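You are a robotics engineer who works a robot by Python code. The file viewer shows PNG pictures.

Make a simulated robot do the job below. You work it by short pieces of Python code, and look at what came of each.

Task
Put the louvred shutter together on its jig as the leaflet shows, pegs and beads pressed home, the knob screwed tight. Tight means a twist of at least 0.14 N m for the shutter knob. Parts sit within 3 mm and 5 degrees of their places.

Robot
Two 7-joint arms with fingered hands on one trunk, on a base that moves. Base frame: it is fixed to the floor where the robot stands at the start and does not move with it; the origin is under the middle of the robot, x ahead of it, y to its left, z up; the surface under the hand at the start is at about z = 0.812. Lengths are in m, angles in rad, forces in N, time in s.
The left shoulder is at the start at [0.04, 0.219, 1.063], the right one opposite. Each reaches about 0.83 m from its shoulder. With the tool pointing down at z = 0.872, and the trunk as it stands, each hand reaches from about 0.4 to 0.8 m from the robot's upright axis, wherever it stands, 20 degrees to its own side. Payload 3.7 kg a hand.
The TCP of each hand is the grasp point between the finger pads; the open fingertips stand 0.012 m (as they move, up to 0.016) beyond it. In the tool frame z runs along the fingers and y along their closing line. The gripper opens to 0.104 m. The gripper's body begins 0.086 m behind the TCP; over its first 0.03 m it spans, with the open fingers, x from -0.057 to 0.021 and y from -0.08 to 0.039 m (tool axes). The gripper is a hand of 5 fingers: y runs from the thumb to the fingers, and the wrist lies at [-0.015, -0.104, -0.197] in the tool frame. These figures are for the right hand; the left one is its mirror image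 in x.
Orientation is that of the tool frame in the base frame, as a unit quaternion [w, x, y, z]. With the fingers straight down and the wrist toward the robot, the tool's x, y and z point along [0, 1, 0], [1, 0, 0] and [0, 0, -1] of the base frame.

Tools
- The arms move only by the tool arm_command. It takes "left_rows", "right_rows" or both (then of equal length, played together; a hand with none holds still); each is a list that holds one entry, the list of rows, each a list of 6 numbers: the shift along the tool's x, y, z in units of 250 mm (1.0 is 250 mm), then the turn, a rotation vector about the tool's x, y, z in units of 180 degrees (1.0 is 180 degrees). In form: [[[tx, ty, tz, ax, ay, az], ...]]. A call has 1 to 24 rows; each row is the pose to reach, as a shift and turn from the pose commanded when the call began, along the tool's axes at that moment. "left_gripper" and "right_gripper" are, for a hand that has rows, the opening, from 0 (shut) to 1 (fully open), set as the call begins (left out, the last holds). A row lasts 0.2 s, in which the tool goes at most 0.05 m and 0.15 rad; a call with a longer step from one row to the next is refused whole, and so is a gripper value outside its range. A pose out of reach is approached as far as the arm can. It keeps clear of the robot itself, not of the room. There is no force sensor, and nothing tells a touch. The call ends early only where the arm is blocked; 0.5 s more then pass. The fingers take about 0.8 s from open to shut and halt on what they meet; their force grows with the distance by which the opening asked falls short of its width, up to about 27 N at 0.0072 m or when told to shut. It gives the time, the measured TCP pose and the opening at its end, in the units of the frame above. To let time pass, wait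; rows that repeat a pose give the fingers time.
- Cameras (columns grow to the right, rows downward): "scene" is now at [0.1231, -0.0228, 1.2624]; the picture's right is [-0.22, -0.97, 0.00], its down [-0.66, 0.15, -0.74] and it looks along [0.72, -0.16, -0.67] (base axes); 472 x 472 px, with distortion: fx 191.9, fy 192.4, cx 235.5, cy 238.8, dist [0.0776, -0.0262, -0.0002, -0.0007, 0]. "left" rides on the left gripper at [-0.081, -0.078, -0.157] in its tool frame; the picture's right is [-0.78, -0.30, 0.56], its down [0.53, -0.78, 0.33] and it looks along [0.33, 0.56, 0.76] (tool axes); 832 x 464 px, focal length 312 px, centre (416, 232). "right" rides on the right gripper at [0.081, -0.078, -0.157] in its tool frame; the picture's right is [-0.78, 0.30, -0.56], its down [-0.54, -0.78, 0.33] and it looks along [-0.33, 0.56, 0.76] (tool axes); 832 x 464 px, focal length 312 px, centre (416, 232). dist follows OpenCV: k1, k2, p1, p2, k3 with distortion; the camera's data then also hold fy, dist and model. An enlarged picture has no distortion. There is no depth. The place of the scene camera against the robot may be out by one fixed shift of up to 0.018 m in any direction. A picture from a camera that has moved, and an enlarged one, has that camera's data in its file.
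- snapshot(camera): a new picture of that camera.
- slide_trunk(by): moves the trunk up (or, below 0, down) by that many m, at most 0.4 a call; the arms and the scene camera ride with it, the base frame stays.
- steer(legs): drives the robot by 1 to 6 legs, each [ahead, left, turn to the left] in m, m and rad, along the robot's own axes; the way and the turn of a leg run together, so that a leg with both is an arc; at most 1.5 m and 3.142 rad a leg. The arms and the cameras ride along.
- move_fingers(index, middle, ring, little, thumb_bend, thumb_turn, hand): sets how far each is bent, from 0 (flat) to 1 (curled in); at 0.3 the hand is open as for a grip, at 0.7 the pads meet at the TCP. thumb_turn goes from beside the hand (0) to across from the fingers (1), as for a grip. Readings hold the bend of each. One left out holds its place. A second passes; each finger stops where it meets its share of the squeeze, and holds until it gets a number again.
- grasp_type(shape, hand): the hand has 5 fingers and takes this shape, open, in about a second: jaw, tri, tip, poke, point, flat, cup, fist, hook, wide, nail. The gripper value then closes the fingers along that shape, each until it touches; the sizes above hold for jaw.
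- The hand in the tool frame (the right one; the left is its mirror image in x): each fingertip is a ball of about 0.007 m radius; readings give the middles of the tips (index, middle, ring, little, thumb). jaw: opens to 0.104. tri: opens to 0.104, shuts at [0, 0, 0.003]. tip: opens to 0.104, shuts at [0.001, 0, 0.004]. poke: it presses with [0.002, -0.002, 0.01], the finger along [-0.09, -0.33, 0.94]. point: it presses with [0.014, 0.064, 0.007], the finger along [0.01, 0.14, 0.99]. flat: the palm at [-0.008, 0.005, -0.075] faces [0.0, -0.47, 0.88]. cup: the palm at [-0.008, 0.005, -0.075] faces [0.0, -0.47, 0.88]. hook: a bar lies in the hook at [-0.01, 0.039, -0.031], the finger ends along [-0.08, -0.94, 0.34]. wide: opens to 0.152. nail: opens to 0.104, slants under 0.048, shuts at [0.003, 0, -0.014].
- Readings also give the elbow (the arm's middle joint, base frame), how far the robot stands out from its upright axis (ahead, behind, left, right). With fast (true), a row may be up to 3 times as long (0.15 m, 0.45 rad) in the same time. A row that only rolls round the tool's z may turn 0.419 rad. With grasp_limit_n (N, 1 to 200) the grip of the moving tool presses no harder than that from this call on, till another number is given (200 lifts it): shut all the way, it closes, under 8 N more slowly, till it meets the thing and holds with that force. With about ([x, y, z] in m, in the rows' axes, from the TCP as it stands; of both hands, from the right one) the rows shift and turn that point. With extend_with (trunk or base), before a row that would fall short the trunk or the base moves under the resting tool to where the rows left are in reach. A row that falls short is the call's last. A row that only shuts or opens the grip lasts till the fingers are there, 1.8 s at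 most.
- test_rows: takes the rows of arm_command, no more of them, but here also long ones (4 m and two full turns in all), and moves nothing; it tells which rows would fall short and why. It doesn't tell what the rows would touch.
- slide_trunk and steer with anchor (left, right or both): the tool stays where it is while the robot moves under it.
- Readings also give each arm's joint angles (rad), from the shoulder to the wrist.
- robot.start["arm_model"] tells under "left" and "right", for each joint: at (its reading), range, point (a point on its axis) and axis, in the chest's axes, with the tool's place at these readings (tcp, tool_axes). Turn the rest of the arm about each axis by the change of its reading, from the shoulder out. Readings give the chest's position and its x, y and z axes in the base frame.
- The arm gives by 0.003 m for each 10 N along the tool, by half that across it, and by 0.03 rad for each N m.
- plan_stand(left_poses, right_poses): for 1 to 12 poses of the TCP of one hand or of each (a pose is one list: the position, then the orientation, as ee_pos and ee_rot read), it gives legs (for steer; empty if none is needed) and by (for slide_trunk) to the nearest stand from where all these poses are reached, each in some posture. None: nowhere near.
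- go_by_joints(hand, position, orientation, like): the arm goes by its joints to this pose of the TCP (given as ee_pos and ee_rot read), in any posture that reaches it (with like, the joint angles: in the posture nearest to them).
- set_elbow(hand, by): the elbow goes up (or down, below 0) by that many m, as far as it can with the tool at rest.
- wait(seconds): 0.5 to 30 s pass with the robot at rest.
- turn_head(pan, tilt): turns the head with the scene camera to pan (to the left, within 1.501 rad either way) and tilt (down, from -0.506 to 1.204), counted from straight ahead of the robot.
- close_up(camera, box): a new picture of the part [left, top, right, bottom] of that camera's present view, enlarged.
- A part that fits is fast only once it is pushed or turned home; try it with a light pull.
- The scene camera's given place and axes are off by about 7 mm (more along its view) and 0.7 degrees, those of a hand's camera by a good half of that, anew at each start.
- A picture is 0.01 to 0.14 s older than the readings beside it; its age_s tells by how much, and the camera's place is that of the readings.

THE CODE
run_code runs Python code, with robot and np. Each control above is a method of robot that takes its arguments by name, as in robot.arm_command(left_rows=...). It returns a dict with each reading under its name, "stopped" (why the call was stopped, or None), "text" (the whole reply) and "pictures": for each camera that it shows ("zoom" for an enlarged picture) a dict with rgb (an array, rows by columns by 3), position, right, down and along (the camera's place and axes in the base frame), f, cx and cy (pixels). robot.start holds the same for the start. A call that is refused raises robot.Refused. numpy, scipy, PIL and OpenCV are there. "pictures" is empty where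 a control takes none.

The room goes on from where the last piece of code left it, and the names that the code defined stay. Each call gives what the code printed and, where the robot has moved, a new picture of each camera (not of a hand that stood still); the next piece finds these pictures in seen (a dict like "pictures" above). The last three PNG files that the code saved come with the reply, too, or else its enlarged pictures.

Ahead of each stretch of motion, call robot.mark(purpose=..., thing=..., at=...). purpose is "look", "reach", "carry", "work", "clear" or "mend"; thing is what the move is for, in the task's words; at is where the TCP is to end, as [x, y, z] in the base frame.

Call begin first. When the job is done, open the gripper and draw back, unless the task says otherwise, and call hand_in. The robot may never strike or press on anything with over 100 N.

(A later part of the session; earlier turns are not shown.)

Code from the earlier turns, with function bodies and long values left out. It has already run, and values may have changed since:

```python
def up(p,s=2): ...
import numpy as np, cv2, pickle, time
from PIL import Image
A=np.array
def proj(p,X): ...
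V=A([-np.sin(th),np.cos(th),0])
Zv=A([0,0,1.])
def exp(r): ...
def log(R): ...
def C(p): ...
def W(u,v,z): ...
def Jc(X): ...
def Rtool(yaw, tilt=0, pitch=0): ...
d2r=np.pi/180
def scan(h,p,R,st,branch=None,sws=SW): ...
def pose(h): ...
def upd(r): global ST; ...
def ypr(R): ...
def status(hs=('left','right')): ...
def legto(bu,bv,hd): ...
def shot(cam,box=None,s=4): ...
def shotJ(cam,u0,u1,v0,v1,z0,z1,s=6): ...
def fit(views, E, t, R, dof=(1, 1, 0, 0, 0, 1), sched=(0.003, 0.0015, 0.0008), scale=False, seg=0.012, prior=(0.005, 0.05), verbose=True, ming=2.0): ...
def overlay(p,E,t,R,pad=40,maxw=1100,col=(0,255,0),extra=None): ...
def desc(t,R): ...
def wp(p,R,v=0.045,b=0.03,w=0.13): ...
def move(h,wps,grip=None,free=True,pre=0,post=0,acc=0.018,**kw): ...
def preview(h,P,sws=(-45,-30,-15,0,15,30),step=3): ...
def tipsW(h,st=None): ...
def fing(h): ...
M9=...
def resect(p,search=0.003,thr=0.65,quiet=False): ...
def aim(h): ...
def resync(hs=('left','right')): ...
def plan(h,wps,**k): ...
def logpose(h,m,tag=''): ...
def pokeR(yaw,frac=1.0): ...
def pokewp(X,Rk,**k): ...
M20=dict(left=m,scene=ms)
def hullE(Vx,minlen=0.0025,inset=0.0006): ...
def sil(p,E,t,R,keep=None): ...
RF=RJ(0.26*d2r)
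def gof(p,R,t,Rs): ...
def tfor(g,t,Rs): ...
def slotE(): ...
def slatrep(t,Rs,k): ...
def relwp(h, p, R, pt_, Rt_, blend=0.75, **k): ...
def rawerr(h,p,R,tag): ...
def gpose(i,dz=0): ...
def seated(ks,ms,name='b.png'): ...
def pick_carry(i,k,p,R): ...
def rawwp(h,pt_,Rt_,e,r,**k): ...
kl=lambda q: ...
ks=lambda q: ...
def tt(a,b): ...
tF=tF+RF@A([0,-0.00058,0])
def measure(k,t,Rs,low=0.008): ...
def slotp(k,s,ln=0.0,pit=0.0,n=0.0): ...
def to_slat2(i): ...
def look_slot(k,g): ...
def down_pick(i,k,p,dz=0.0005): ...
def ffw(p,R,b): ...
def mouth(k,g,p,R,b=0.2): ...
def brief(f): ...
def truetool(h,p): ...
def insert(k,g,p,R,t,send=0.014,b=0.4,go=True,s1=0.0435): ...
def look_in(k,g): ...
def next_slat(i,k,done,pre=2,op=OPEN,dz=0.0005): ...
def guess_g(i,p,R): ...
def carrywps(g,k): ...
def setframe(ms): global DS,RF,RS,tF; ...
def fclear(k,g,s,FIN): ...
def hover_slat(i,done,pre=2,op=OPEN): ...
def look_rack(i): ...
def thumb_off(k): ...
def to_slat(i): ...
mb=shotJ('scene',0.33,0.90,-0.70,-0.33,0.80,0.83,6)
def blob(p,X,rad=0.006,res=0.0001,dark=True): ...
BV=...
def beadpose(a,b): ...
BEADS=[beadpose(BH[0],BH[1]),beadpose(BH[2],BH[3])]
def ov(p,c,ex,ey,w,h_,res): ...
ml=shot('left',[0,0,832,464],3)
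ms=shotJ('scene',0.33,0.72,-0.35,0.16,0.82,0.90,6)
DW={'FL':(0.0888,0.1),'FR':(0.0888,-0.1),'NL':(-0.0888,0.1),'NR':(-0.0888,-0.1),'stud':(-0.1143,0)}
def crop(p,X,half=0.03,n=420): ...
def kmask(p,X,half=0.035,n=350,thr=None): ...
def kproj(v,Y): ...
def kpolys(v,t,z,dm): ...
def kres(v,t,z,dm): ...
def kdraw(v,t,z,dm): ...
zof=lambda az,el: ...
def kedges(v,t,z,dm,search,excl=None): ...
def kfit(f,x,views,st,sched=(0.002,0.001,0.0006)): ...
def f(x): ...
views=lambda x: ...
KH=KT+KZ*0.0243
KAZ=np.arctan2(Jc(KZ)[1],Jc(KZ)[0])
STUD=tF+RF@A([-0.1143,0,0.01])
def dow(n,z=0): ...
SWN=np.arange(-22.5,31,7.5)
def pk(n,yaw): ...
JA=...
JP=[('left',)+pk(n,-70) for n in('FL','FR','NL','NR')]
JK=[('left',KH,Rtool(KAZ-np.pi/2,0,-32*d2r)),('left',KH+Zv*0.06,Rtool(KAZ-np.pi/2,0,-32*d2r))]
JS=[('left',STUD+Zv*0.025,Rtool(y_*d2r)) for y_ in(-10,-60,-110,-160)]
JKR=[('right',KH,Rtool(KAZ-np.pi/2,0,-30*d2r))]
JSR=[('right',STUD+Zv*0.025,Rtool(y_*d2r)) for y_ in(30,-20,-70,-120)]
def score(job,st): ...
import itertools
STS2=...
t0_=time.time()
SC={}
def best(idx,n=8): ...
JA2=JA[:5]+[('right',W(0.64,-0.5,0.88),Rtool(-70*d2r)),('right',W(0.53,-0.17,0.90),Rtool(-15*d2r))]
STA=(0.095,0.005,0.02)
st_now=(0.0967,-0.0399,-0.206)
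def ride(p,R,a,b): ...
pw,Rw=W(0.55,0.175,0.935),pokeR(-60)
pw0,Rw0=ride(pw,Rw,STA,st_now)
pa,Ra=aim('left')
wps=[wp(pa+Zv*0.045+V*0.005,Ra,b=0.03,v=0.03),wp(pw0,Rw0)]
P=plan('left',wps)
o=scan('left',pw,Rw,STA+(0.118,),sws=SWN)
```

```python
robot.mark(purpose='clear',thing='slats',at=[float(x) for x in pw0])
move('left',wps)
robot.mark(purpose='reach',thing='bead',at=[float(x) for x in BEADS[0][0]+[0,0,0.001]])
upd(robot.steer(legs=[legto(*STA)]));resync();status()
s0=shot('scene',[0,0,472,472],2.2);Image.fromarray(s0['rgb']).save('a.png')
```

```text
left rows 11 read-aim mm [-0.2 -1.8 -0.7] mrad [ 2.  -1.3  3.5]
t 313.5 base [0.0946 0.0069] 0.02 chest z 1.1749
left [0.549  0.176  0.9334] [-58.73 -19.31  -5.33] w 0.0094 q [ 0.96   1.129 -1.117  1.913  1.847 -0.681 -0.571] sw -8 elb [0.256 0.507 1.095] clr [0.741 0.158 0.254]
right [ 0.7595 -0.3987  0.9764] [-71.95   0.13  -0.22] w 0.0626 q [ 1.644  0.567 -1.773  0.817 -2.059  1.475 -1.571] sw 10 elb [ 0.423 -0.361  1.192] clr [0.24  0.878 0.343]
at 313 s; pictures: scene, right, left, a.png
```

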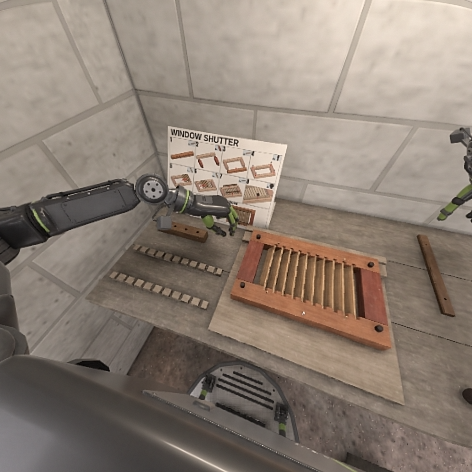

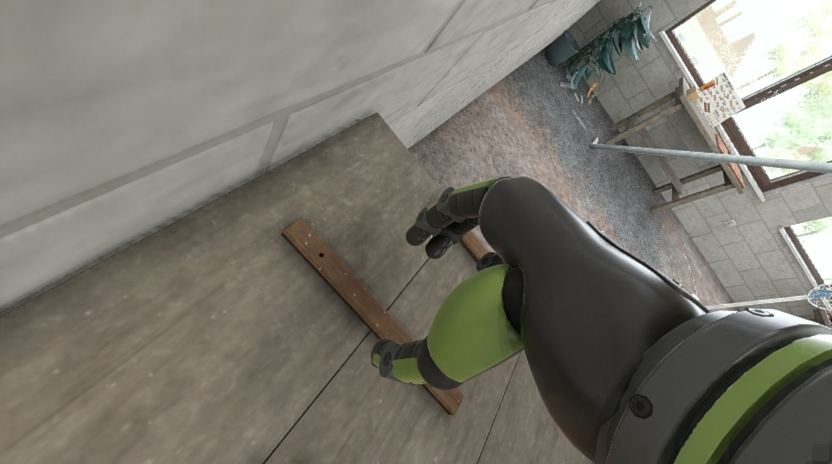

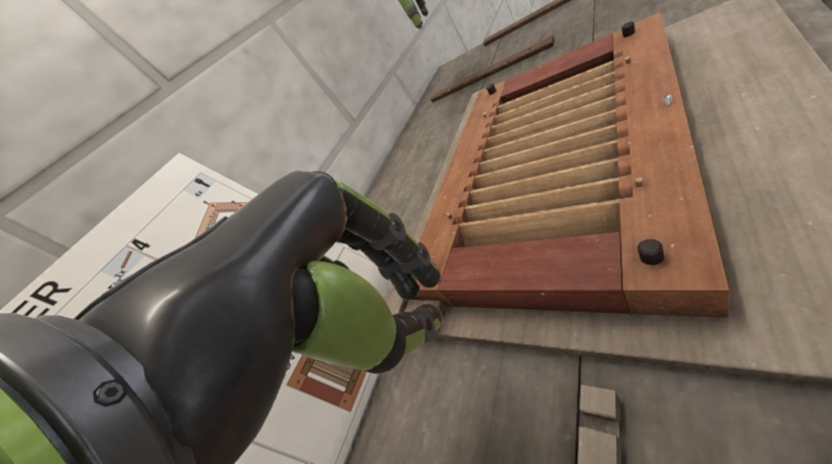

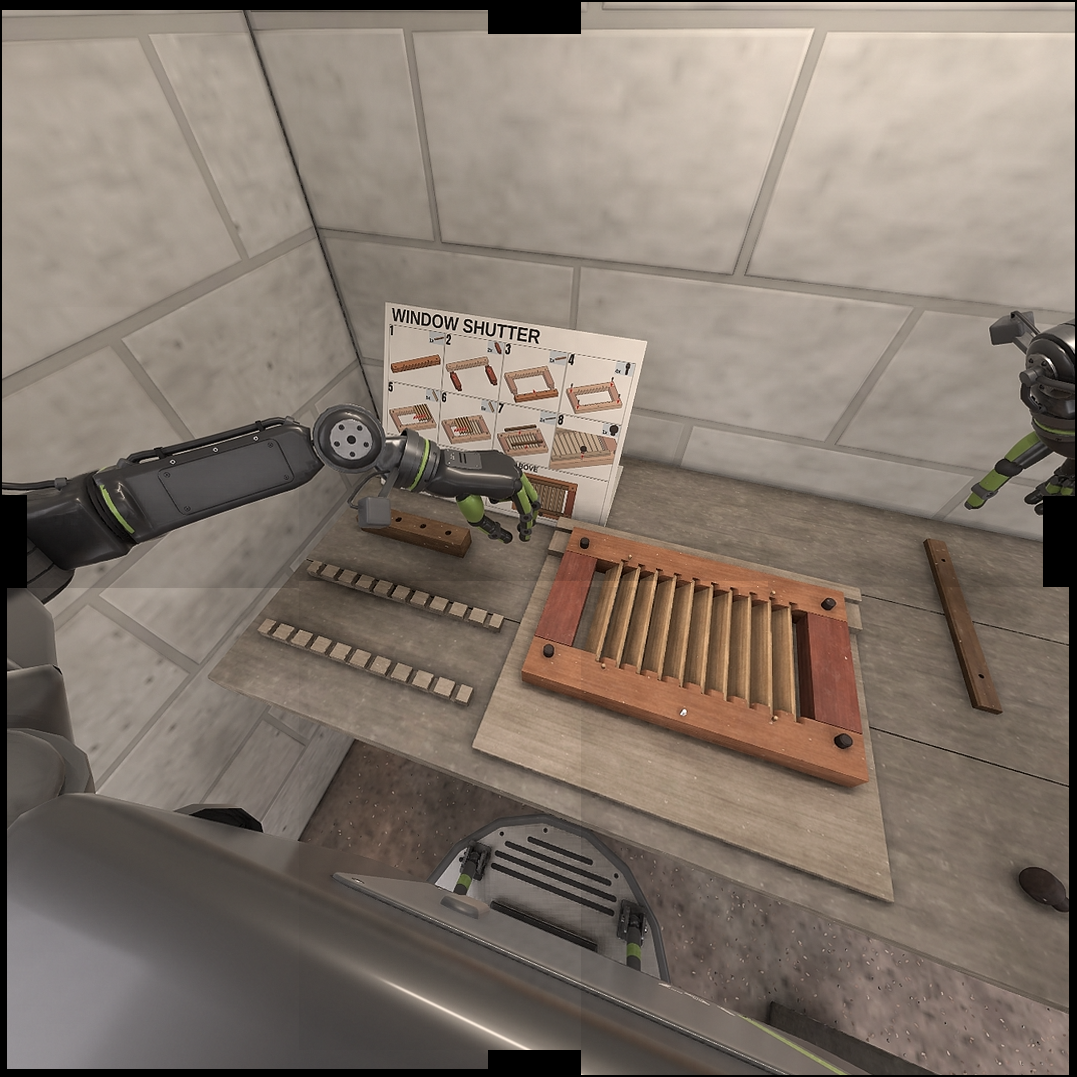

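```python
ms_old,ml_old=ms,ml
ms=shotJ('scene',0.33,0.88,-0.48,0.16,0.80,0.86,6);resect(ms,search=0.005);setframe(ms)
ml=shot('left',[380,0,832,340],5);resect(ml,search=0.005);logpose('left',ml)
mr=shot('right',[0,60,560,464],3);resect(mr,search=0.005);logpose('right',mr)
def dowE(p,t,r,H_,rt,c):
    cp=RF.T@(C(p)['position']-t);an=np.linspace(0,2*np.pi,12,endpoint=False)
    Vx=np.concatenate([np.c_[rr*np.cos(an),rr*np.sin(an),np.full(12,z)] for rr,z in((r,0),(r,H_-c),(rt,H_))])
    return [e for e in sil(p,hullE(Vx,minlen=0.0005,inset=0.0001),t,RF)]
DV=[ms,ml,ms_old,ml_old,M20['left']]
ims=[]
for n in DW:
    t=dow(n);r,H_,rt,c=(0.003,0.0098,0.0022,0.0008) if n=='stud' else (0.00252,0.008,0.0015,0.001)
    Vs=[]
    for p_ in DV[:4]:
        pc=C(p_);uv=proj(pc,t);
        if 30<uv[0]<p_['rgb'].shape[1]-30 and 30<uv[1]<p_['rgb'].shape[0]-30 and not(p_ is ml_old and n[0]=='F'): Vs.append(p_)
    for sch in((0.001,0.0005),(0.0004,0.0003)):
        t,_=fit(Vs,[dowE(p_,t,r,H_,rt,c) for p_ in Vs],t,RF,dof=(1,1,1,0,0,0),sched=sch,seg=0.004,verbose=sch[0]<0.001)
    print(n,np.round(RF.T@(t-tF)*1000,2))
    ims.append(np.vstack([cv2.resize(overlay(p_,dowE(p_,t,r,H_,rt,c),t,RF,pad=12),(280,280)) for p_ in Vs[:2]]))
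Image.fromarray(np.hstack(ims)).save('a.png')
```

```text
scene resect n 138 corr [ 0.2  -1.07  0.07] [ 0.2  0.2 -0. ] med 0.19
frame [0.04 0.08 0.  ] [ 0.   0.  -0.1] (array([536.43, -73.8 , 846.  ]), array([0.3, 0. , 0. ]))
left resect n 27 corr [-1.05 -0.18 -1.07] [ 0.6  1.3 -0.5] med 0.45
true [549.7 174.9 934.6] [-58.74 -19.36  -5.33] true-aim [ 0.7 -1.1  1.2] [-0.7 -0.4 -0.2]
right resect n 47 corr [ 0.29 -1.47 -0.73] [ 0.2 -0.1 -0.9] med 0.42
true [ 758.9 -398.7  975. ] [-71.84   0.14   0.02] true-aim [-0.6  0.  -1.4] [ 1.5 -3.9  1.9]
fit n [4, 16, 4] inl 0.71 mad 0.059 sd [0.11 0.08 0.12] 
FL [ 89.78 100.07  -0.9 ]
fit n [7, 5, 1] inl 0.54 mad 0.104 sd [0.19 0.18 0.28] 
FR [ 88.54 -99.65   0.19]
fit n [16, 15, 16, 12] inl 0.78 mad 0.093 sd [0.04 0.05 0.07] 
NL [-89.28 100.14  -0.91]
fit n [14, 16, 13, 15] inl 0.79 mad 0.132 sd [0.05 0.07 0.08] 
NR [-89.27 -99.99  -0.85]
fit n [16, 6, 15, 10] inl 0.57 mad 0.277 sd [0.07 0.07 0.13] 
stud [-114.47   -0.95   -0.31]
at 313 s; pictures: a.png
```

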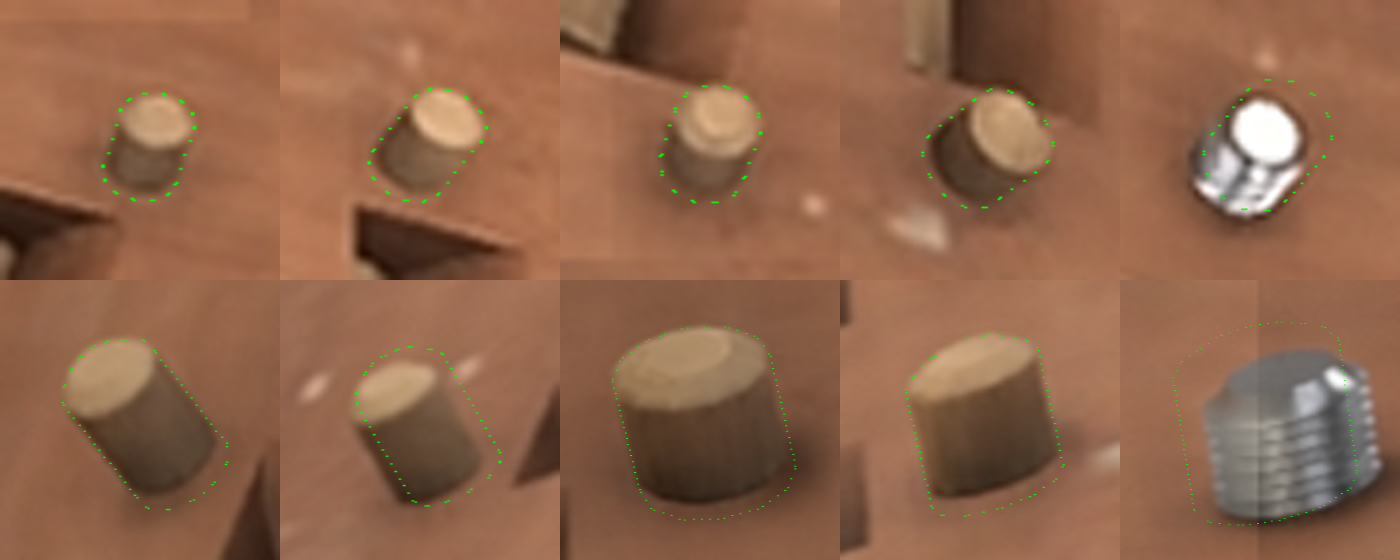

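```python
DW.update(FL=(0.0893,0.1),FR=(0.0893,-0.1),NL=(-0.0893,0.1),NR=(-0.0893,-0.1),stud=(-0.1152,0.0))
ims=[]
for n in list(DW):
    t=dow(n);r,H_,rt,c=(0.003,0.008,0.0022,0.0008) if n=='stud' else (0.00252,0.007,0.0015,0.001)
    Vs=[]
    for p_ in DV[:4]:
        pc=C(p_);uv=proj(pc,t);
        if 30<uv[0]<p_['rgb'].shape[1]-30 and 30<uv[1]<p_['rgb'].shape[0]-30 and not(p_ is ml_old and n[0]=='F') and not(p_ is ms_old and n=='FR'): Vs.append(p_)
    for sch in((0.0006,0.0005),(0.0004,0.0003)):
        t,_=fit(Vs,[dowE(p_,t,r,H_,rt,c) for p_ in Vs],t,RF,dof=(1,1,0,0,0,0),sched=sch,seg=0.004,verbose=sch[0]<0.0005)
    print(n,np.round(RF.T@(t-tF)*1000,2))
    ims.append(np.vstack([cv2.resize(overlay(p_,dowE(p_,t,r,H_,rt,c),t,RF,pad=12),(280,280)) for p_ in (Vs+Vs)[:4]]))
Image.fromarray(np.hstack(ims)).save('a.png')
```

```text
fit n [2, 16, 1] inl 0.89 mad 0.029 sd [0.08 0.07] 
FL [89.88 99.95  0.  ]
fit n [8, 7] inl 0.93 mad 0.104 sd [0.09 0.16] 
FR [  89.5  -100.09    0.  ]
fit n [13, 16, 12, 13] inl 0.87 mad 0.055 sd [0.04 0.04] 
NL [-89.31 100.11   0.  ]
fit n [13, 14, 11, 13] inl 1.00 mad 0.079 sd [0.04 0.05] 
NR [ -89.29 -100.01    0.  ]
fit n [13, 13, 14, 15] inl 0.58 mad 0.157 sd [0.05 0.06] 
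stud [-115.3    -0.05    0.  ]
at 313 s; pictures: a.png
```

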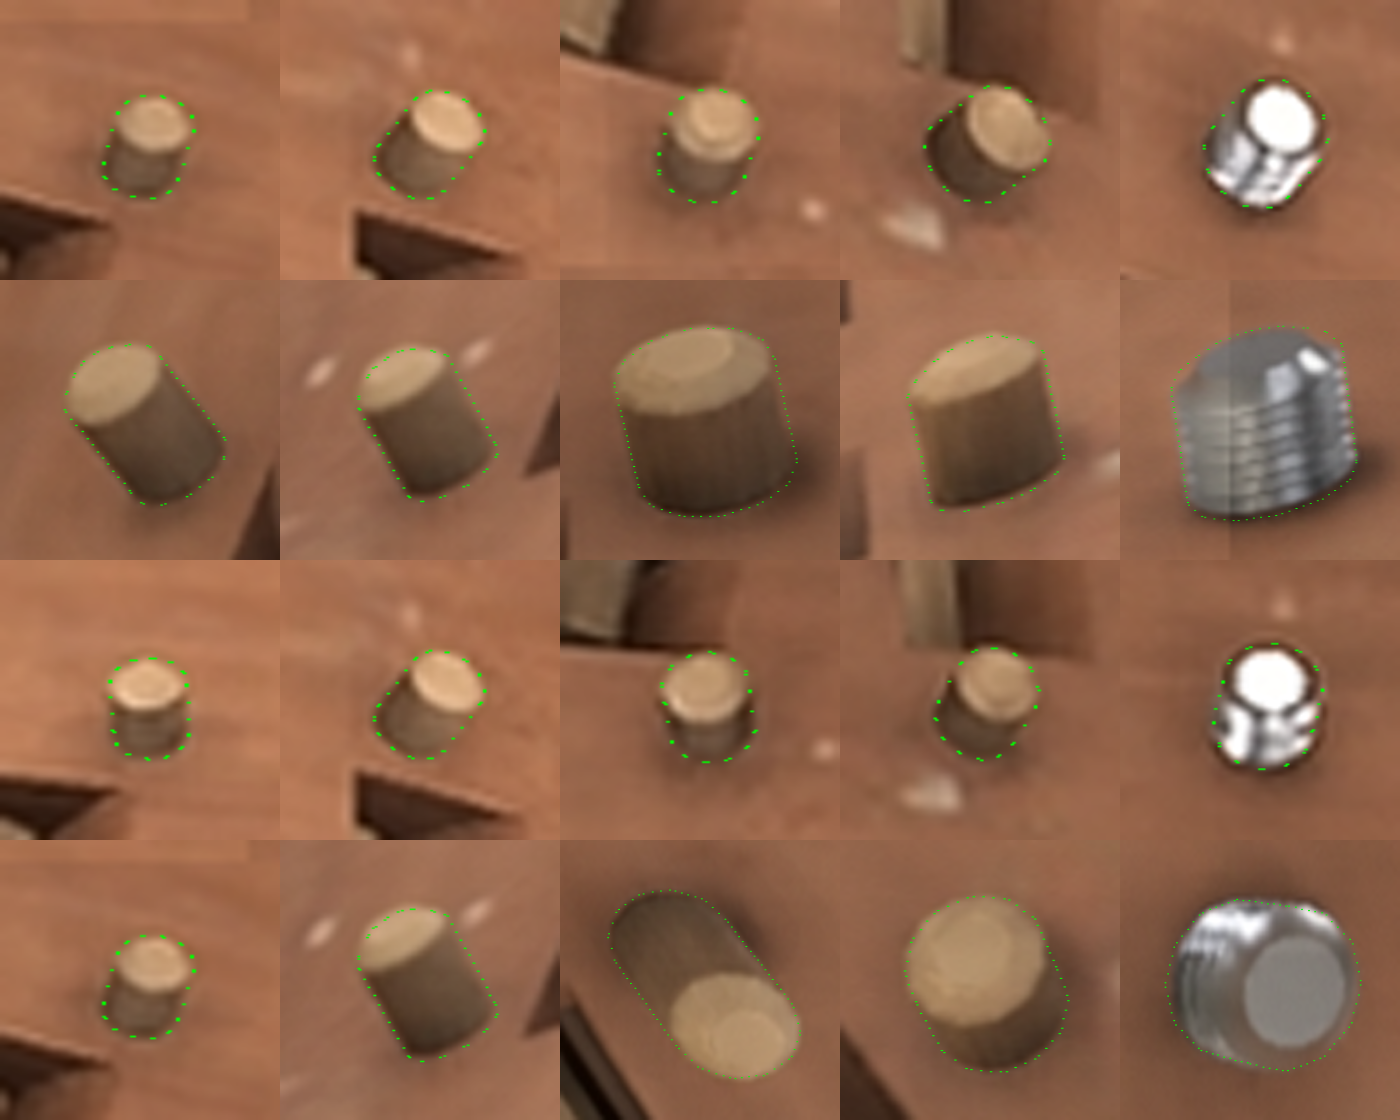

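```python
DW.update(FL=(0.0896,0.1),FR=(0.0895,-0.1),NL=(-0.0893,0.1),NR=(-0.0893,-0.1),stud=(-0.1153,0.0))
BHT=0.0104
prof=[(-0.0133,-BHT),(0.0133,-BHT),(0.0133,-0.002),(0.0108,0),(-0.0108,0),(-0.0133,-0.002)]
BEAD=hullE(A([[x,y,z] for x in(-0.144,0.144) for y,z in prof]))
def beadE(p,t,R,keep=None):
    cp=R.T@(C(p)['position']-t);E=sil(p,BEAD,t,R,keep)
    for x in(-0.1,0.1):
        if keep is None or keep(A([x,0,0])):
            an=np.linspace(0,2*np.pi,11);Q=np.c_[x+0.00275*np.cos(an),0.00275*np.sin(an),0*an];E+=[(Q[i],Q[i+1],None,None) for i in range(10)]
    return E
for i,(t,R) in enumerate(BEADS):
    Vs=[mb,M9['right'],mr] if i==0 else [mb,BV['mr'],M9['scene']]
    t2,R2=fit(Vs,[beadE(p_,t,R) for p_ in Vs],t,R,dof=(1,1,1,0,0,1),sched=(0.001,0.0005));print(desc(t,R),desc(t2,R2))
h='right'
def beadgrip(i,dx=0.0,z=0.8117):
    t,R=BEADS[i];yaw=np.arctan2(Jc(R[:,0])[1],Jc(R[:,0])[0]);p=t+R[:,0]*dx;p=A([p[0],p[1],z]);return p,Rtool(yaw-np.pi/2,-1*d2r)
pg,Rg=beadgrip(0)
wps=[wp(pg+Zv*0.06,Rg,b=0.03),wp(pg+Zv*0.021,Rg,v=0.018)]
P=plan(h,wps);preview(h,P,step=3)
robot.mark(purpose='reach',thing='bead',at=[float(x) for x in pg])
upd(robot.turn_head(pan=-0.2,tilt=0.9))
move(h,wps,grip=0.039/0.104,free=False,grasp_limit_n=15);fing(h);status([h])
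mr=shot('right',[0,0,600,464],3);resect(mr);p,R=logpose(h,mr);rawerr(h,p,R,'b1hover')
ms=shotJ('scene',0.33,0.88,-0.70,0.16,0.80,0.86,5);resect(ms,search=0.005)
t,Rb=BEADS[0];print('bead in tool',np.round(R.T@(t-p)*1000,1))
Image.fromarray(overlay(mr,beadE(mr,t,Rb),t,Rb,pad=100)).save('a.png');Image.fromarray(overlay(ms,beadE(ms,t,Rb),t,Rb,pad=100)).save('b.png')
```

```text
fit n [69, 65, 51] inl 0.66 mad 0.157 sd [0.05 0.04 0.09 0.26] 
(array([ 709.02, -445.34,  811.  ]), array([0.31, 0.  , 0.  ])) (array([ 709.03, -445.23,  810.83]), array([0.31, 0.  , 0.  ]))
fit n [62, 46, 57] inl 0.62 mad 0.178 sd [0.06 0.07 0.09 0.39] 
(array([ 611.3, -643.2,  811. ]), array([-0.17,  0.  ,  0.  ])) (array([ 611.3 , -642.89,  810.87]), array([-0.23,  0.  ,  0.  ]))
[ 0.726 -0.43   0.908] [-84.  -1.  -0.] mg [-0.15  0.1   0.35  0.45  0.54  0.41] pillar [0.25 0.24 0.23 0.23 0.23 0.24] wall 1.01
[ 0.709 -0.445  0.834] [-90.  -1.  -0.] mg [-0.19  0.06  0.3   0.52  0.6   0.46] pillar [0.25 0.24 0.24 0.23 0.24 0.24] wall 1.0
right rows 6 read-aim mm [-0.9  0.5 -0.8] mrad [-1.2  6.3 -0.7]
   w 0.0391 bend [0.55, 0.55, 0.95, 0.96, 0.55, 1.0] tips [[9.0, 25.8, 4.4], [-8.6, 27.0, 4.2], [-25.5, -7.0, -55.8], [-36.2, -7.5, -61.5], [-0.3, -27.2, 3.0]]
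t 317.1 base [0.0946 0.0069] 0.02 chest z 1.1767
right [ 0.7081 -0.4448  0.8319] [-89.72  -1.07  -0.36] w 0.0391 q [ 1.395  0.588 -1.812  0.761 -2.087  1.414 -1.222] sw 15 elb [ 0.415 -0.367  1.124] clr [0.234 0.878 0.2  ]
right resect n 47 corr [-0.45 -0.87 -0.09] [-0.1 -0.7 -0.5] med 0.41
true [ 707.9 -443.6  831.9] [-89.59  -1.07  -0.09] true-aim [-1.1  1.7 -0.8] [-1.2  1.6  1.7]
b1hover true-CMD [-1.   1.9 -2.5] [ 0.3 -2.3  3.5]
scene resect n 133 corr [ 0.49 -0.84  0.07] [ 0.2  0.  -0. ] med 0.18
bead in tool [ 1.1  1.4 20.9]
at 317 s; pictures: scene, right, a.png, b.png
```

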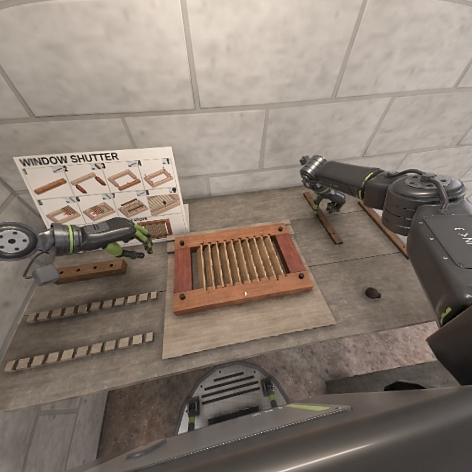

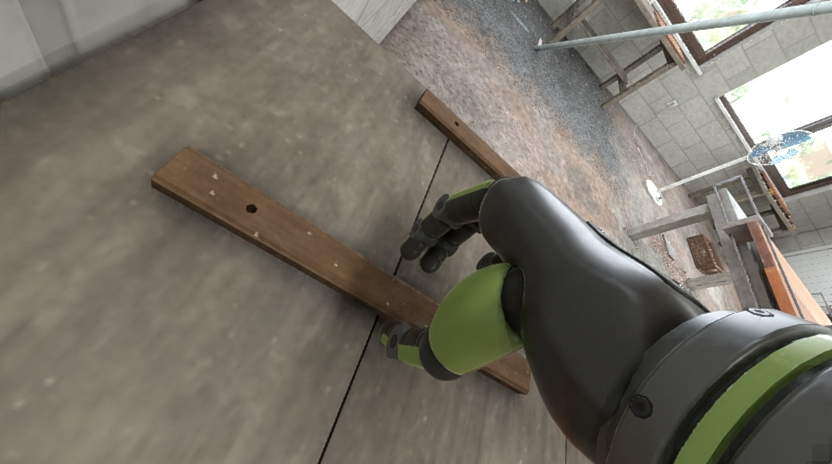

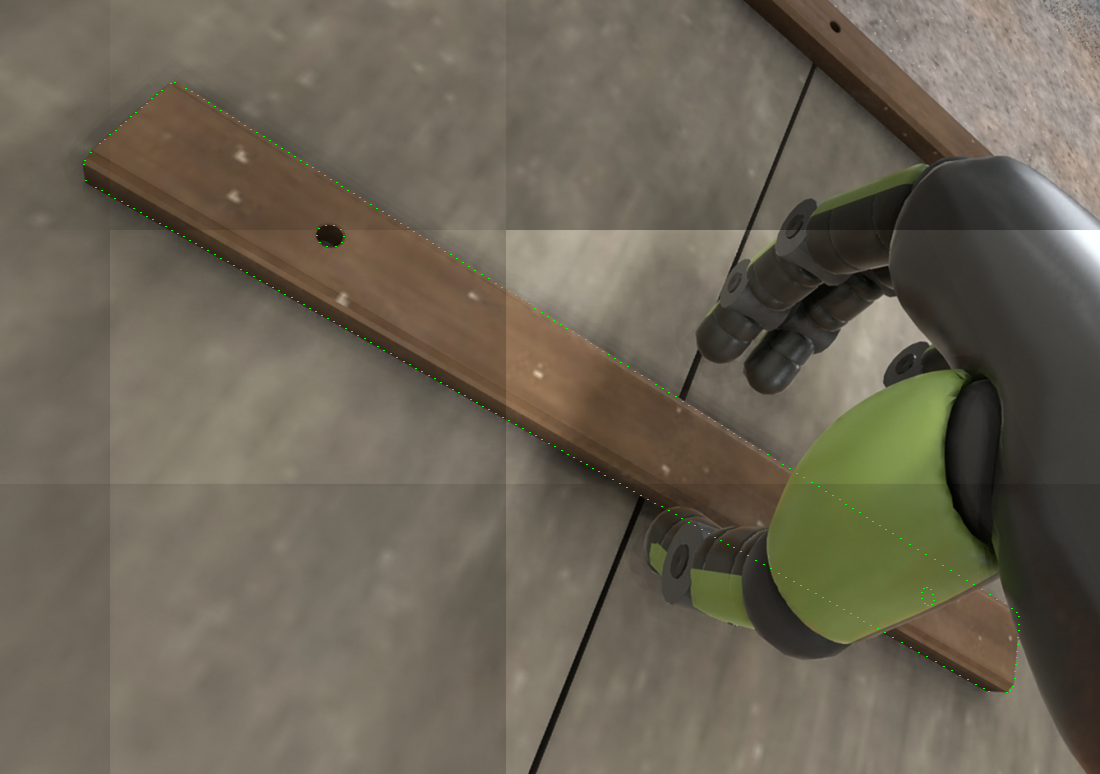

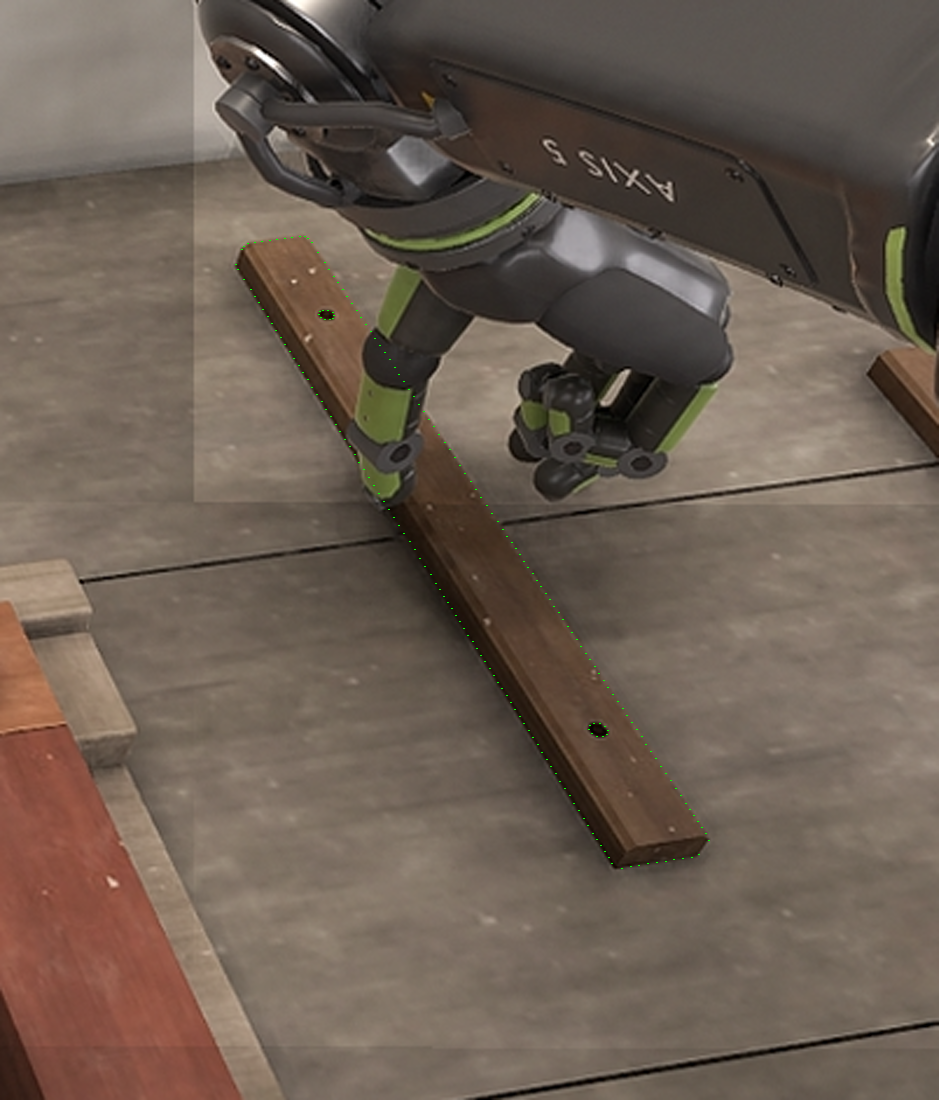

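```python
pg,Rg=beadgrip(0,z=0.8112);e=p-aim(h)[0];e[2]=0
move(h,[wp(pg-0.35*e,Rg,v=0.008)],grip=0.035/0.104,free=False,acc=0.008);fing(h)
mr=shot('right',[0,0,600,464],3);resect(mr);p,R=logpose(h,mr);rawerr(h,p,R,'b1down')
t,Rb=BEADS[0];print('bead in tool',np.round(R.T@(t-p)*1000,1))
T_=tipsW(h);print(np.round(Jc(A(T_))*1000,1) if np.ndim(T_)==2 else T_)
ms=shotJ('scene',0.62,0.80,-0.52,-0.38,0.80,0.86,6);resect(ms)
Image.fromarray(overlay(mr,beadE(mr,t,Rb),t,Rb,pad=100)).save('a.png');Image.fromarray(up(ms,2)).save('b.png')
```

```text
right rows 4 read-aim mm [-0.4  2.5  0.3] mrad [-1.2  6.4  1.3]
   w 0.0346 bend [0.56, 0.56, 0.95, 0.96, 0.56, 1.0] tips [[8.6, 23.9, 4.1], [-7.6, 26.0, 4.0], [-25.5, -7.0, -55.8], [-36.2, -7.5, -61.5], [0.6, -25.2, 3.3]]
right resect n 36 corr [ 0.19 -0.72  1.46] [-0.2  0.2  0.3] med 0.31
true [ 709.1 -444.2  812. ] [-89.57  -1.05  -0.07] true-aim [-0.3  1.8  0.8] [-0.8  1.2  2.2]
b1down true-CMD [-0.2  1.9 -0.9] [ 0.7 -2.8  4. ]
bead in tool [-0.1  1.1  1. ]
[[ 717.7 -467.4  807.8]
 [ 701.5 -469.6  808. ]
 [ 683.8 -435.6  867.3]
 [ 673.1 -435.   873.1]
 [ 709.4 -418.3  807.7]]
scene resect n 30 corr [ 0.25 -0.53 -0.04] [-0.2 -0.1  0.3] med 0.24
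at 318 s; pictures: scene, right, a.png, b.png
```

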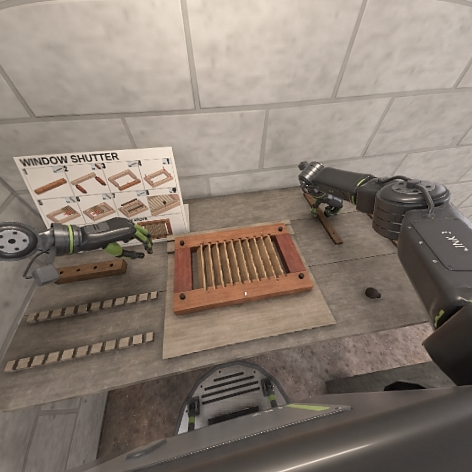

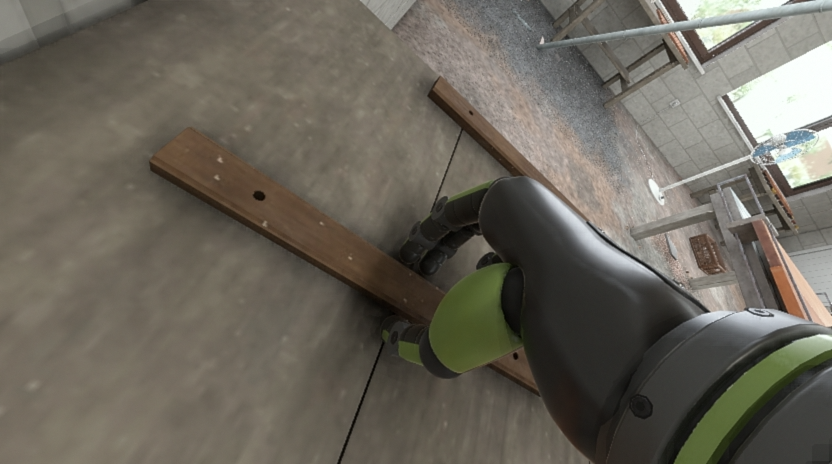

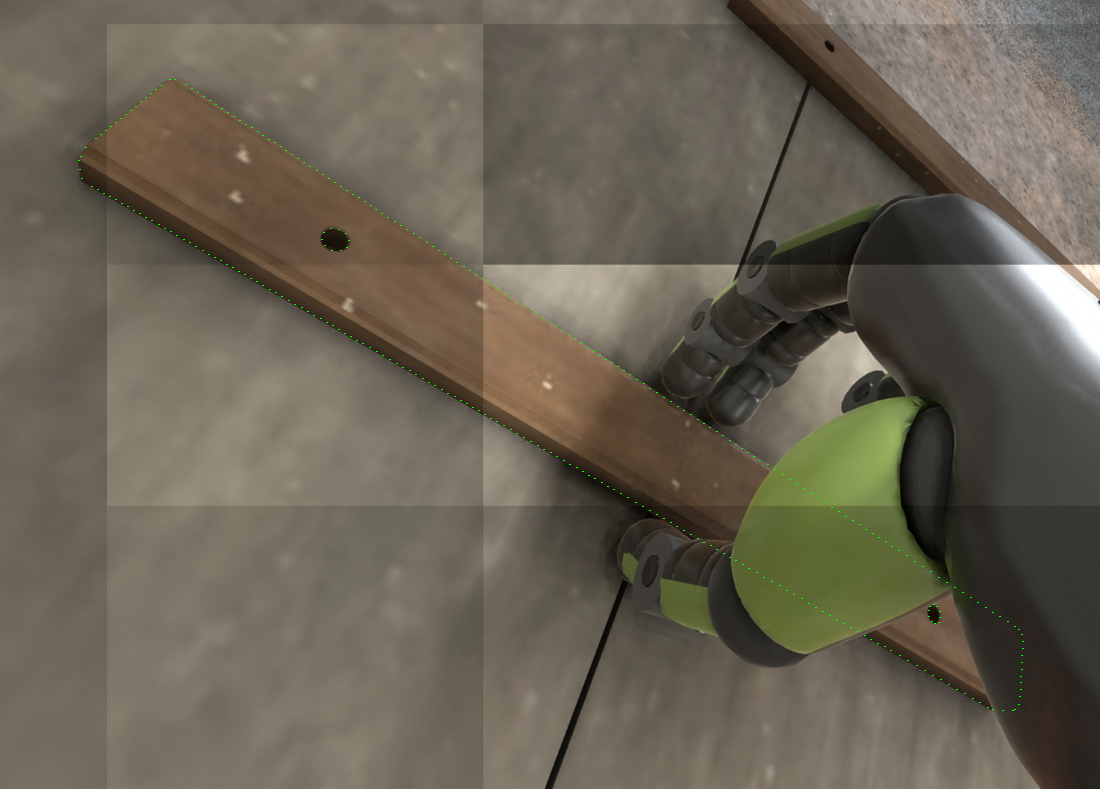

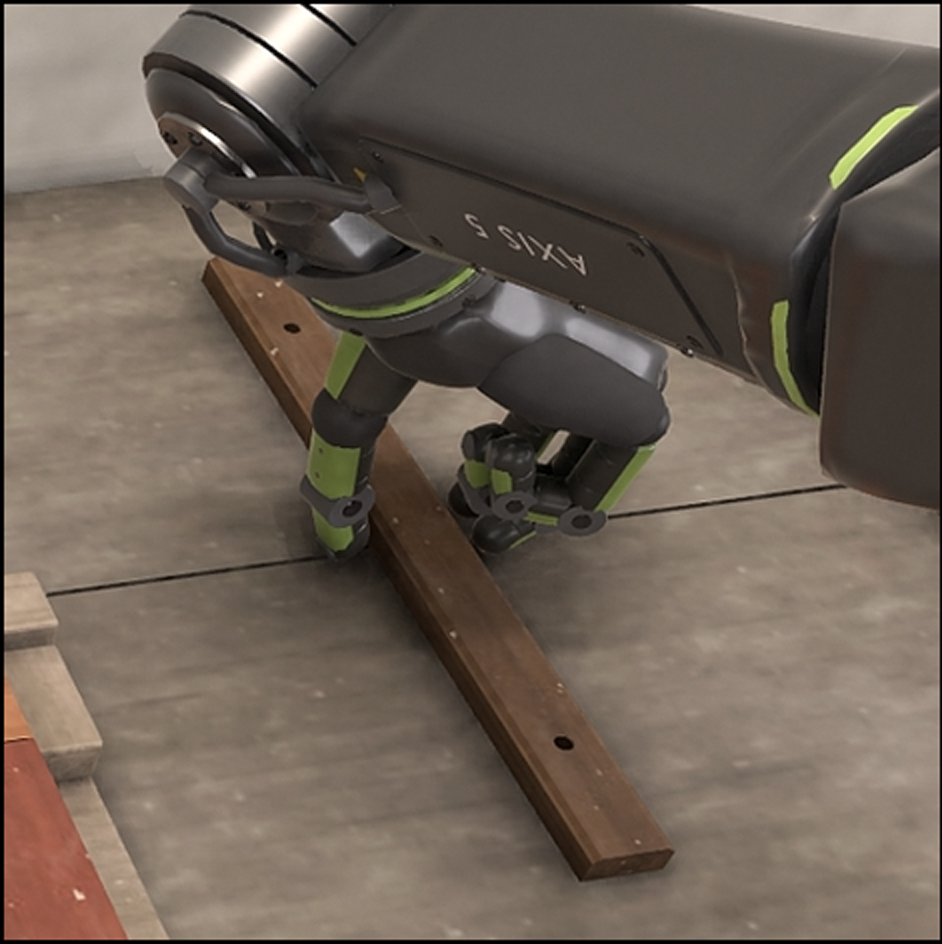

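```python
pa,Ra=aim(h)
move(h,[wp(pa-Zv*0.0012,Ra,v=0.002)],grip=0.013/0.104,free=False,post=1,grasp_limit_n=15);fing(h)
mr=shot('right',[0,0,600,464],3);resect(mr);p,R=logpose(h,mr)
ms=shotJ('scene',0.55,0.88,-0.54,-0.36,0.80,0.86,6);resect(ms)
def fitbead(Vs,t,Rb,keeps=None,dof=(1,1,1,1,1,1),scheds=((0.003,0.0015),(0.001,0.0005))):
    keeps=keeps or [None]*len(Vs)
    for sch in scheds: t,Rb=fit(Vs,[beadE(p_,t,Rb,k_) for p_,k_ in zip(Vs,keeps)],t,Rb,dof=dof,sched=sch,prior=(0.002,0.03),ming=2.5,verbose=sch is scheds[-1])
    return t,Rb
def showbead(Vs,t,Rb,name='a.png'):
    ims=[overlay(p_,beadE(p_,t,Rb),t,Rb,pad=50,maxw=900) for p_ in Vs];H_=max(x.shape[0] for x in ims)
    Image.fromarray(np.hstack([np.pad(x,((0,H_-x.shape[0]),(0,0),(0,0))) for x in ims])).save(name)
kr=lambda q:q[0]>0.02 or q[0]<-0.09;ksb=lambda q:q[0]<-0.03 or q[0]>0.09
t,Rb=fitbead([mr,ms],*BEADS[0],[kr,ksb]);print(desc(t,Rb));gb=gof(p,R,t,Rb);print(np.round(gb[0]*1000,1),np.round(log(gb[1]@exp([np.pi,0,0]))/d2r,2))
print(np.round(Jc(A(tipsW(h)))*1000,1)[[0,1,4]]);showbead([mr,ms],t,Rb)
```

```text
right rows 2 read-aim mm [-0.3  1.5  2.3] mrad [3.1 2.8 5.3]
   w 0.0257 bend [0.62, 0.62, 0.98, 0.99, 0.6, 1.0] tips [[8.9, 17.8, 3.1], [-9.3, 17.9, 2.4], [-25.0, -6.8, -59.9], [-36.3, -6.6, -66.5], [-0.3, -19.1, 2.3]]
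right resect n 42 corr [ 0.01 -0.56  1.04] [-0.5  0.1  0.2] med 0.37
true [ 709.8 -443.3  811.3] [-89.46  -0.84   0.01] true-aim [0.4 2.7 1.3] [ 2.8 -0.2  4. ]
scene resect n 33 corr [ 0.03 -0.15  0.02] [-0.3 -0.1 -0.2] med 0.28
fit n [43, 39] inl 0.87 mad 0.119 sd [ 0.07  0.09  0.1  10.06  0.75  0.54] 
(array([ 709.18, -443.38,  811.04]), array([ 0.66, -0.09, -2.26]))
[-0.6  0.1  0.3] [-1.42  0.08 -0.13]
[[ 718.2 -462.2  809.4]
 [ 700.  -462.5  810.2]
 [ 708.6 -425.4  809.7]]
at 319 s; pictures: scene, right, a.png
```

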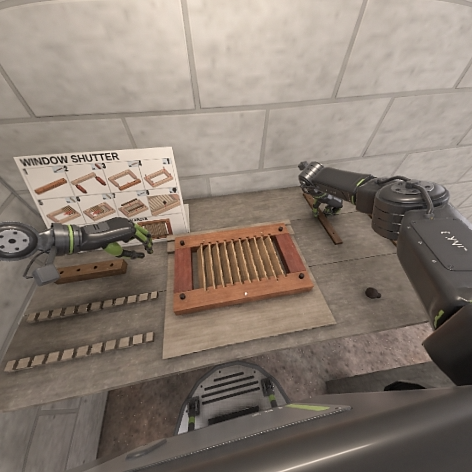

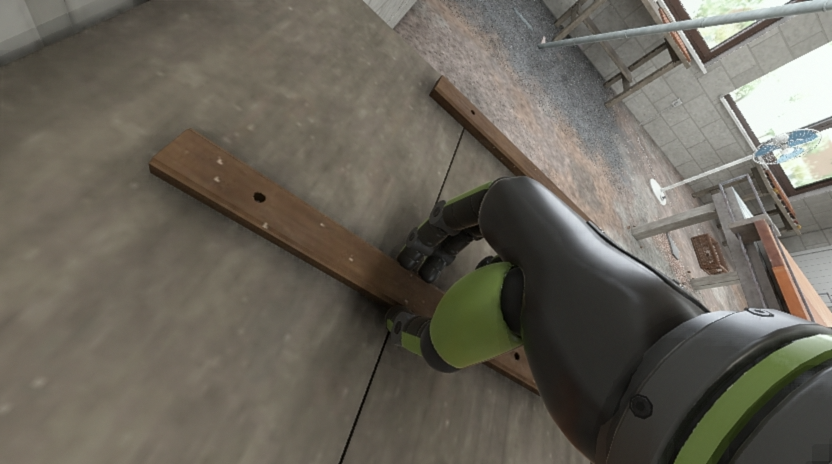

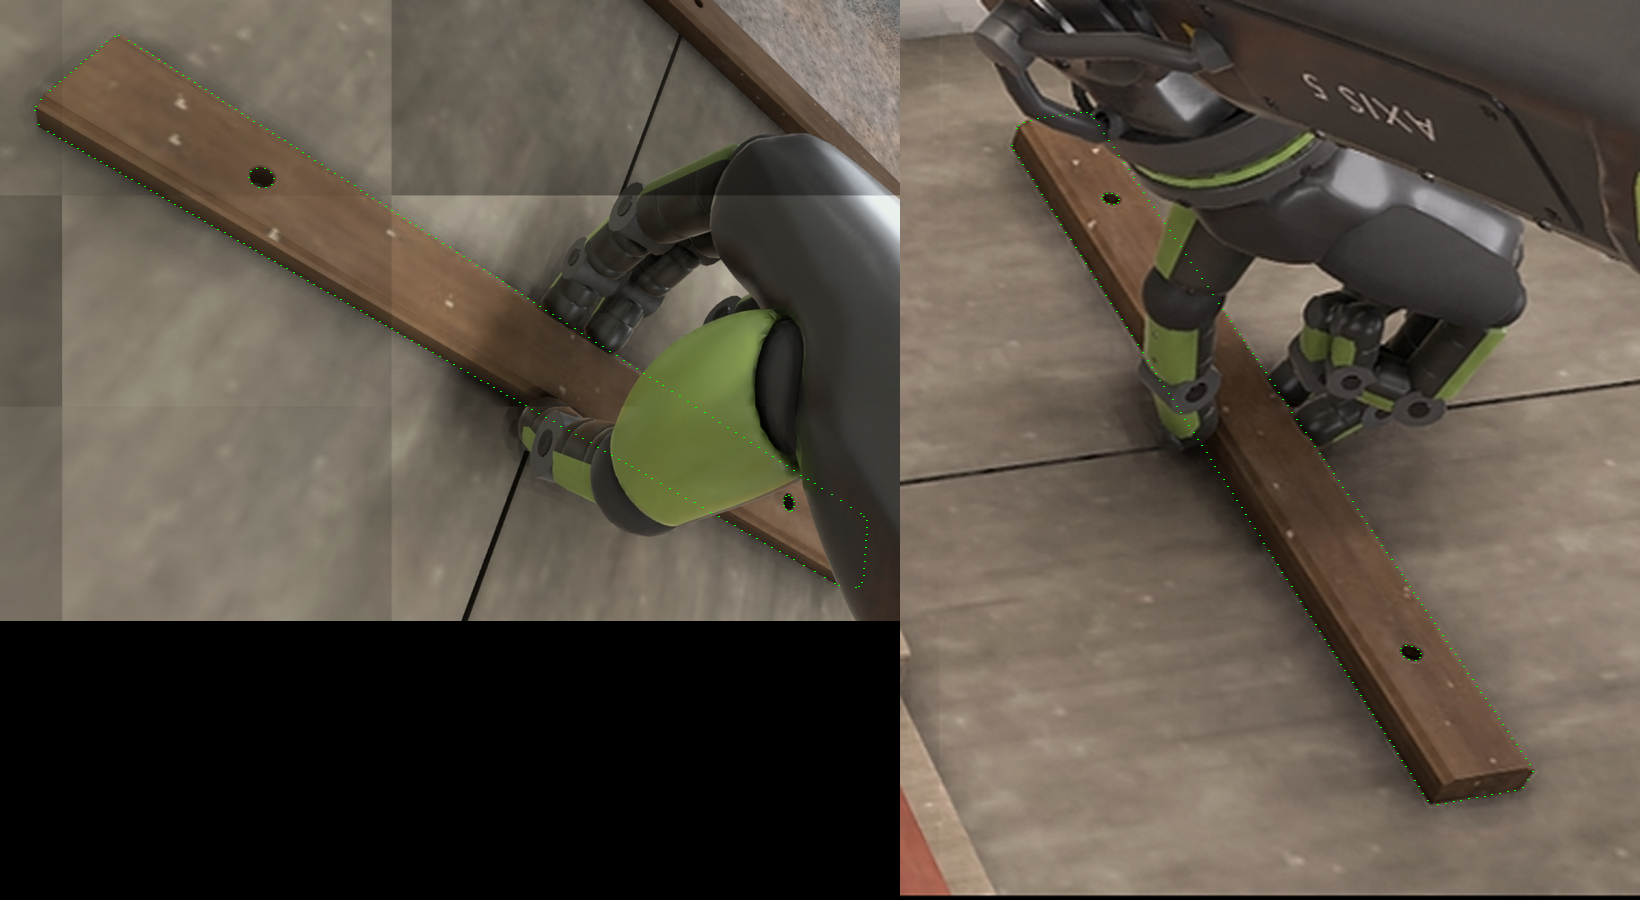

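```python
def beadseat(far,dz=0.0):
    a,b=(dow('FL'),dow('FR')) if far else (dow('NL'),dow('NR'));t,R=beadpose(a,b);t[2]=0.846+BHT+dz;return t,R
robot.mark(purpose='carry',thing='bead',at=[float(x) for x in tfor(gb,*beadseat(True,0.004))[0]])
pa,Ra=aim(h)
move(h,[wp(pa+Zv*0.024,Ra,v=0.009)],free=False,acc=0.006);fing(h)
mr=shot('right',[0,0,600,464],3);resect(mr);p,R=logpose(h,mr)
ms=shotJ('scene',0.55,0.88,-0.54,-0.36,0.80,0.86,6);resect(ms)
t,Rb=fitbead([mr,ms],p+R@gb[0],R@gb[1],[kr,ksb]);print(desc(t,Rb));gb=gof(p,R,t,Rb);print(np.round(gb[0]*1000,1),np.round(log(gb[1]@exp([np.pi,0,0]))/d2r,2))
showbead([mr,ms],t,Rb)
pa,Ra=aim(h);p2,R2=tfor(gb,*beadseat(True,0.012))
wps=[wp(A([pa[0],pa[1],0.90]),Ra,b=0.035),wp(p2+Zv*0.028,R2,b=0.022),wp(p2,R2,v=0.012)]
P=plan(h,wps);print(len(P));preview(h,P,step=2,sws=(-15,0,15,30))
```

```text
right rows 4 read-aim mm [-0.5  0.5 -0.5] mrad [-3.   4.2  1.3]
   w 0.0249 bend [0.62, 0.62, 1.0, 1.0, 0.6, 1.0] tips [[8.9, 17.8, 3.1], [-9.3, 17.9, 2.4], [-25.5, -4.8, -65.3], [-37.1, -7.0, -69.8], [-0.3, -19.1, 2.3]]
right resect n 43 corr [-0.53 -0.63  0.55] [0.4 0.1 0.4] med 0.35
true [ 709.5 -445.   834.5] [-89.55  -1.05  -0.05] true-aim [0.  0.9 0.5] [-0.9  0.9  2.4]
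scene resect n 39 corr [ 0.08 -0.58  0.02] [-0.1 -0.1  0.1] med 0.27
fit n [40, 41] inl 0.98 mad 0.136 sd [0.06 0.09 0.08 8.85 0.82 0.63] 
(array([ 709.03, -445.28,  833.92]), array([ 0.68, -0.18, -2.32]))
[-0.4  0.2  0.6] [-1.27  0.24 -0.22]
16
[ 0.709 -0.445  0.879] [-90.  -1.  -0.] mg [0.33 0.44 0.53 0.43] pillar [0.23 0.22 0.23 0.24] wall 1.03
[ 0.697 -0.39   0.901] [-76.  -1.  -1.] mg [0.28 0.38 0.51 0.36] pillar [0.2  0.2  0.21 0.22] wall 1.05
[ 0.684 -0.329  0.901] [-62.  -0.  -1.] mg [0.29 0.4  0.54 0.33] pillar [0.2  0.2  0.2  0.22] wall 1.06
[ 0.67  -0.268  0.9  ] [-47.   0.  -1.] mg [0.32 0.45 0.6  0.33] pillar [0.2  0.2  0.21 0.22] wall 1.05
[ 0.656 -0.206  0.9  ] [-32.   1.  -1.] mg [0.35 0.51 0.64 0.33] pillar [0.21 0.21 0.22 0.23] wall 1.04
[ 0.643 -0.145  0.899] [-17.   1.  -1.] mg [0.37 0.51 0.64 0.35] pillar [0.22 0.22 0.23 0.24] wall 1.02
[ 0.629 -0.086  0.898] [-3.  1. -0.] mg [0.39 0.52 0.63 0.38] pillar [0.24 0.24 0.24 0.26] wall 1.0
[ 0.627 -0.073  0.87 ] [-0.  1. -0.] mg [0.35 0.47 0.57 0.36] pillar [0.24 0.24 0.25 0.26] wall 0.99
at 320 s; pictures: scene, right, a.png
```

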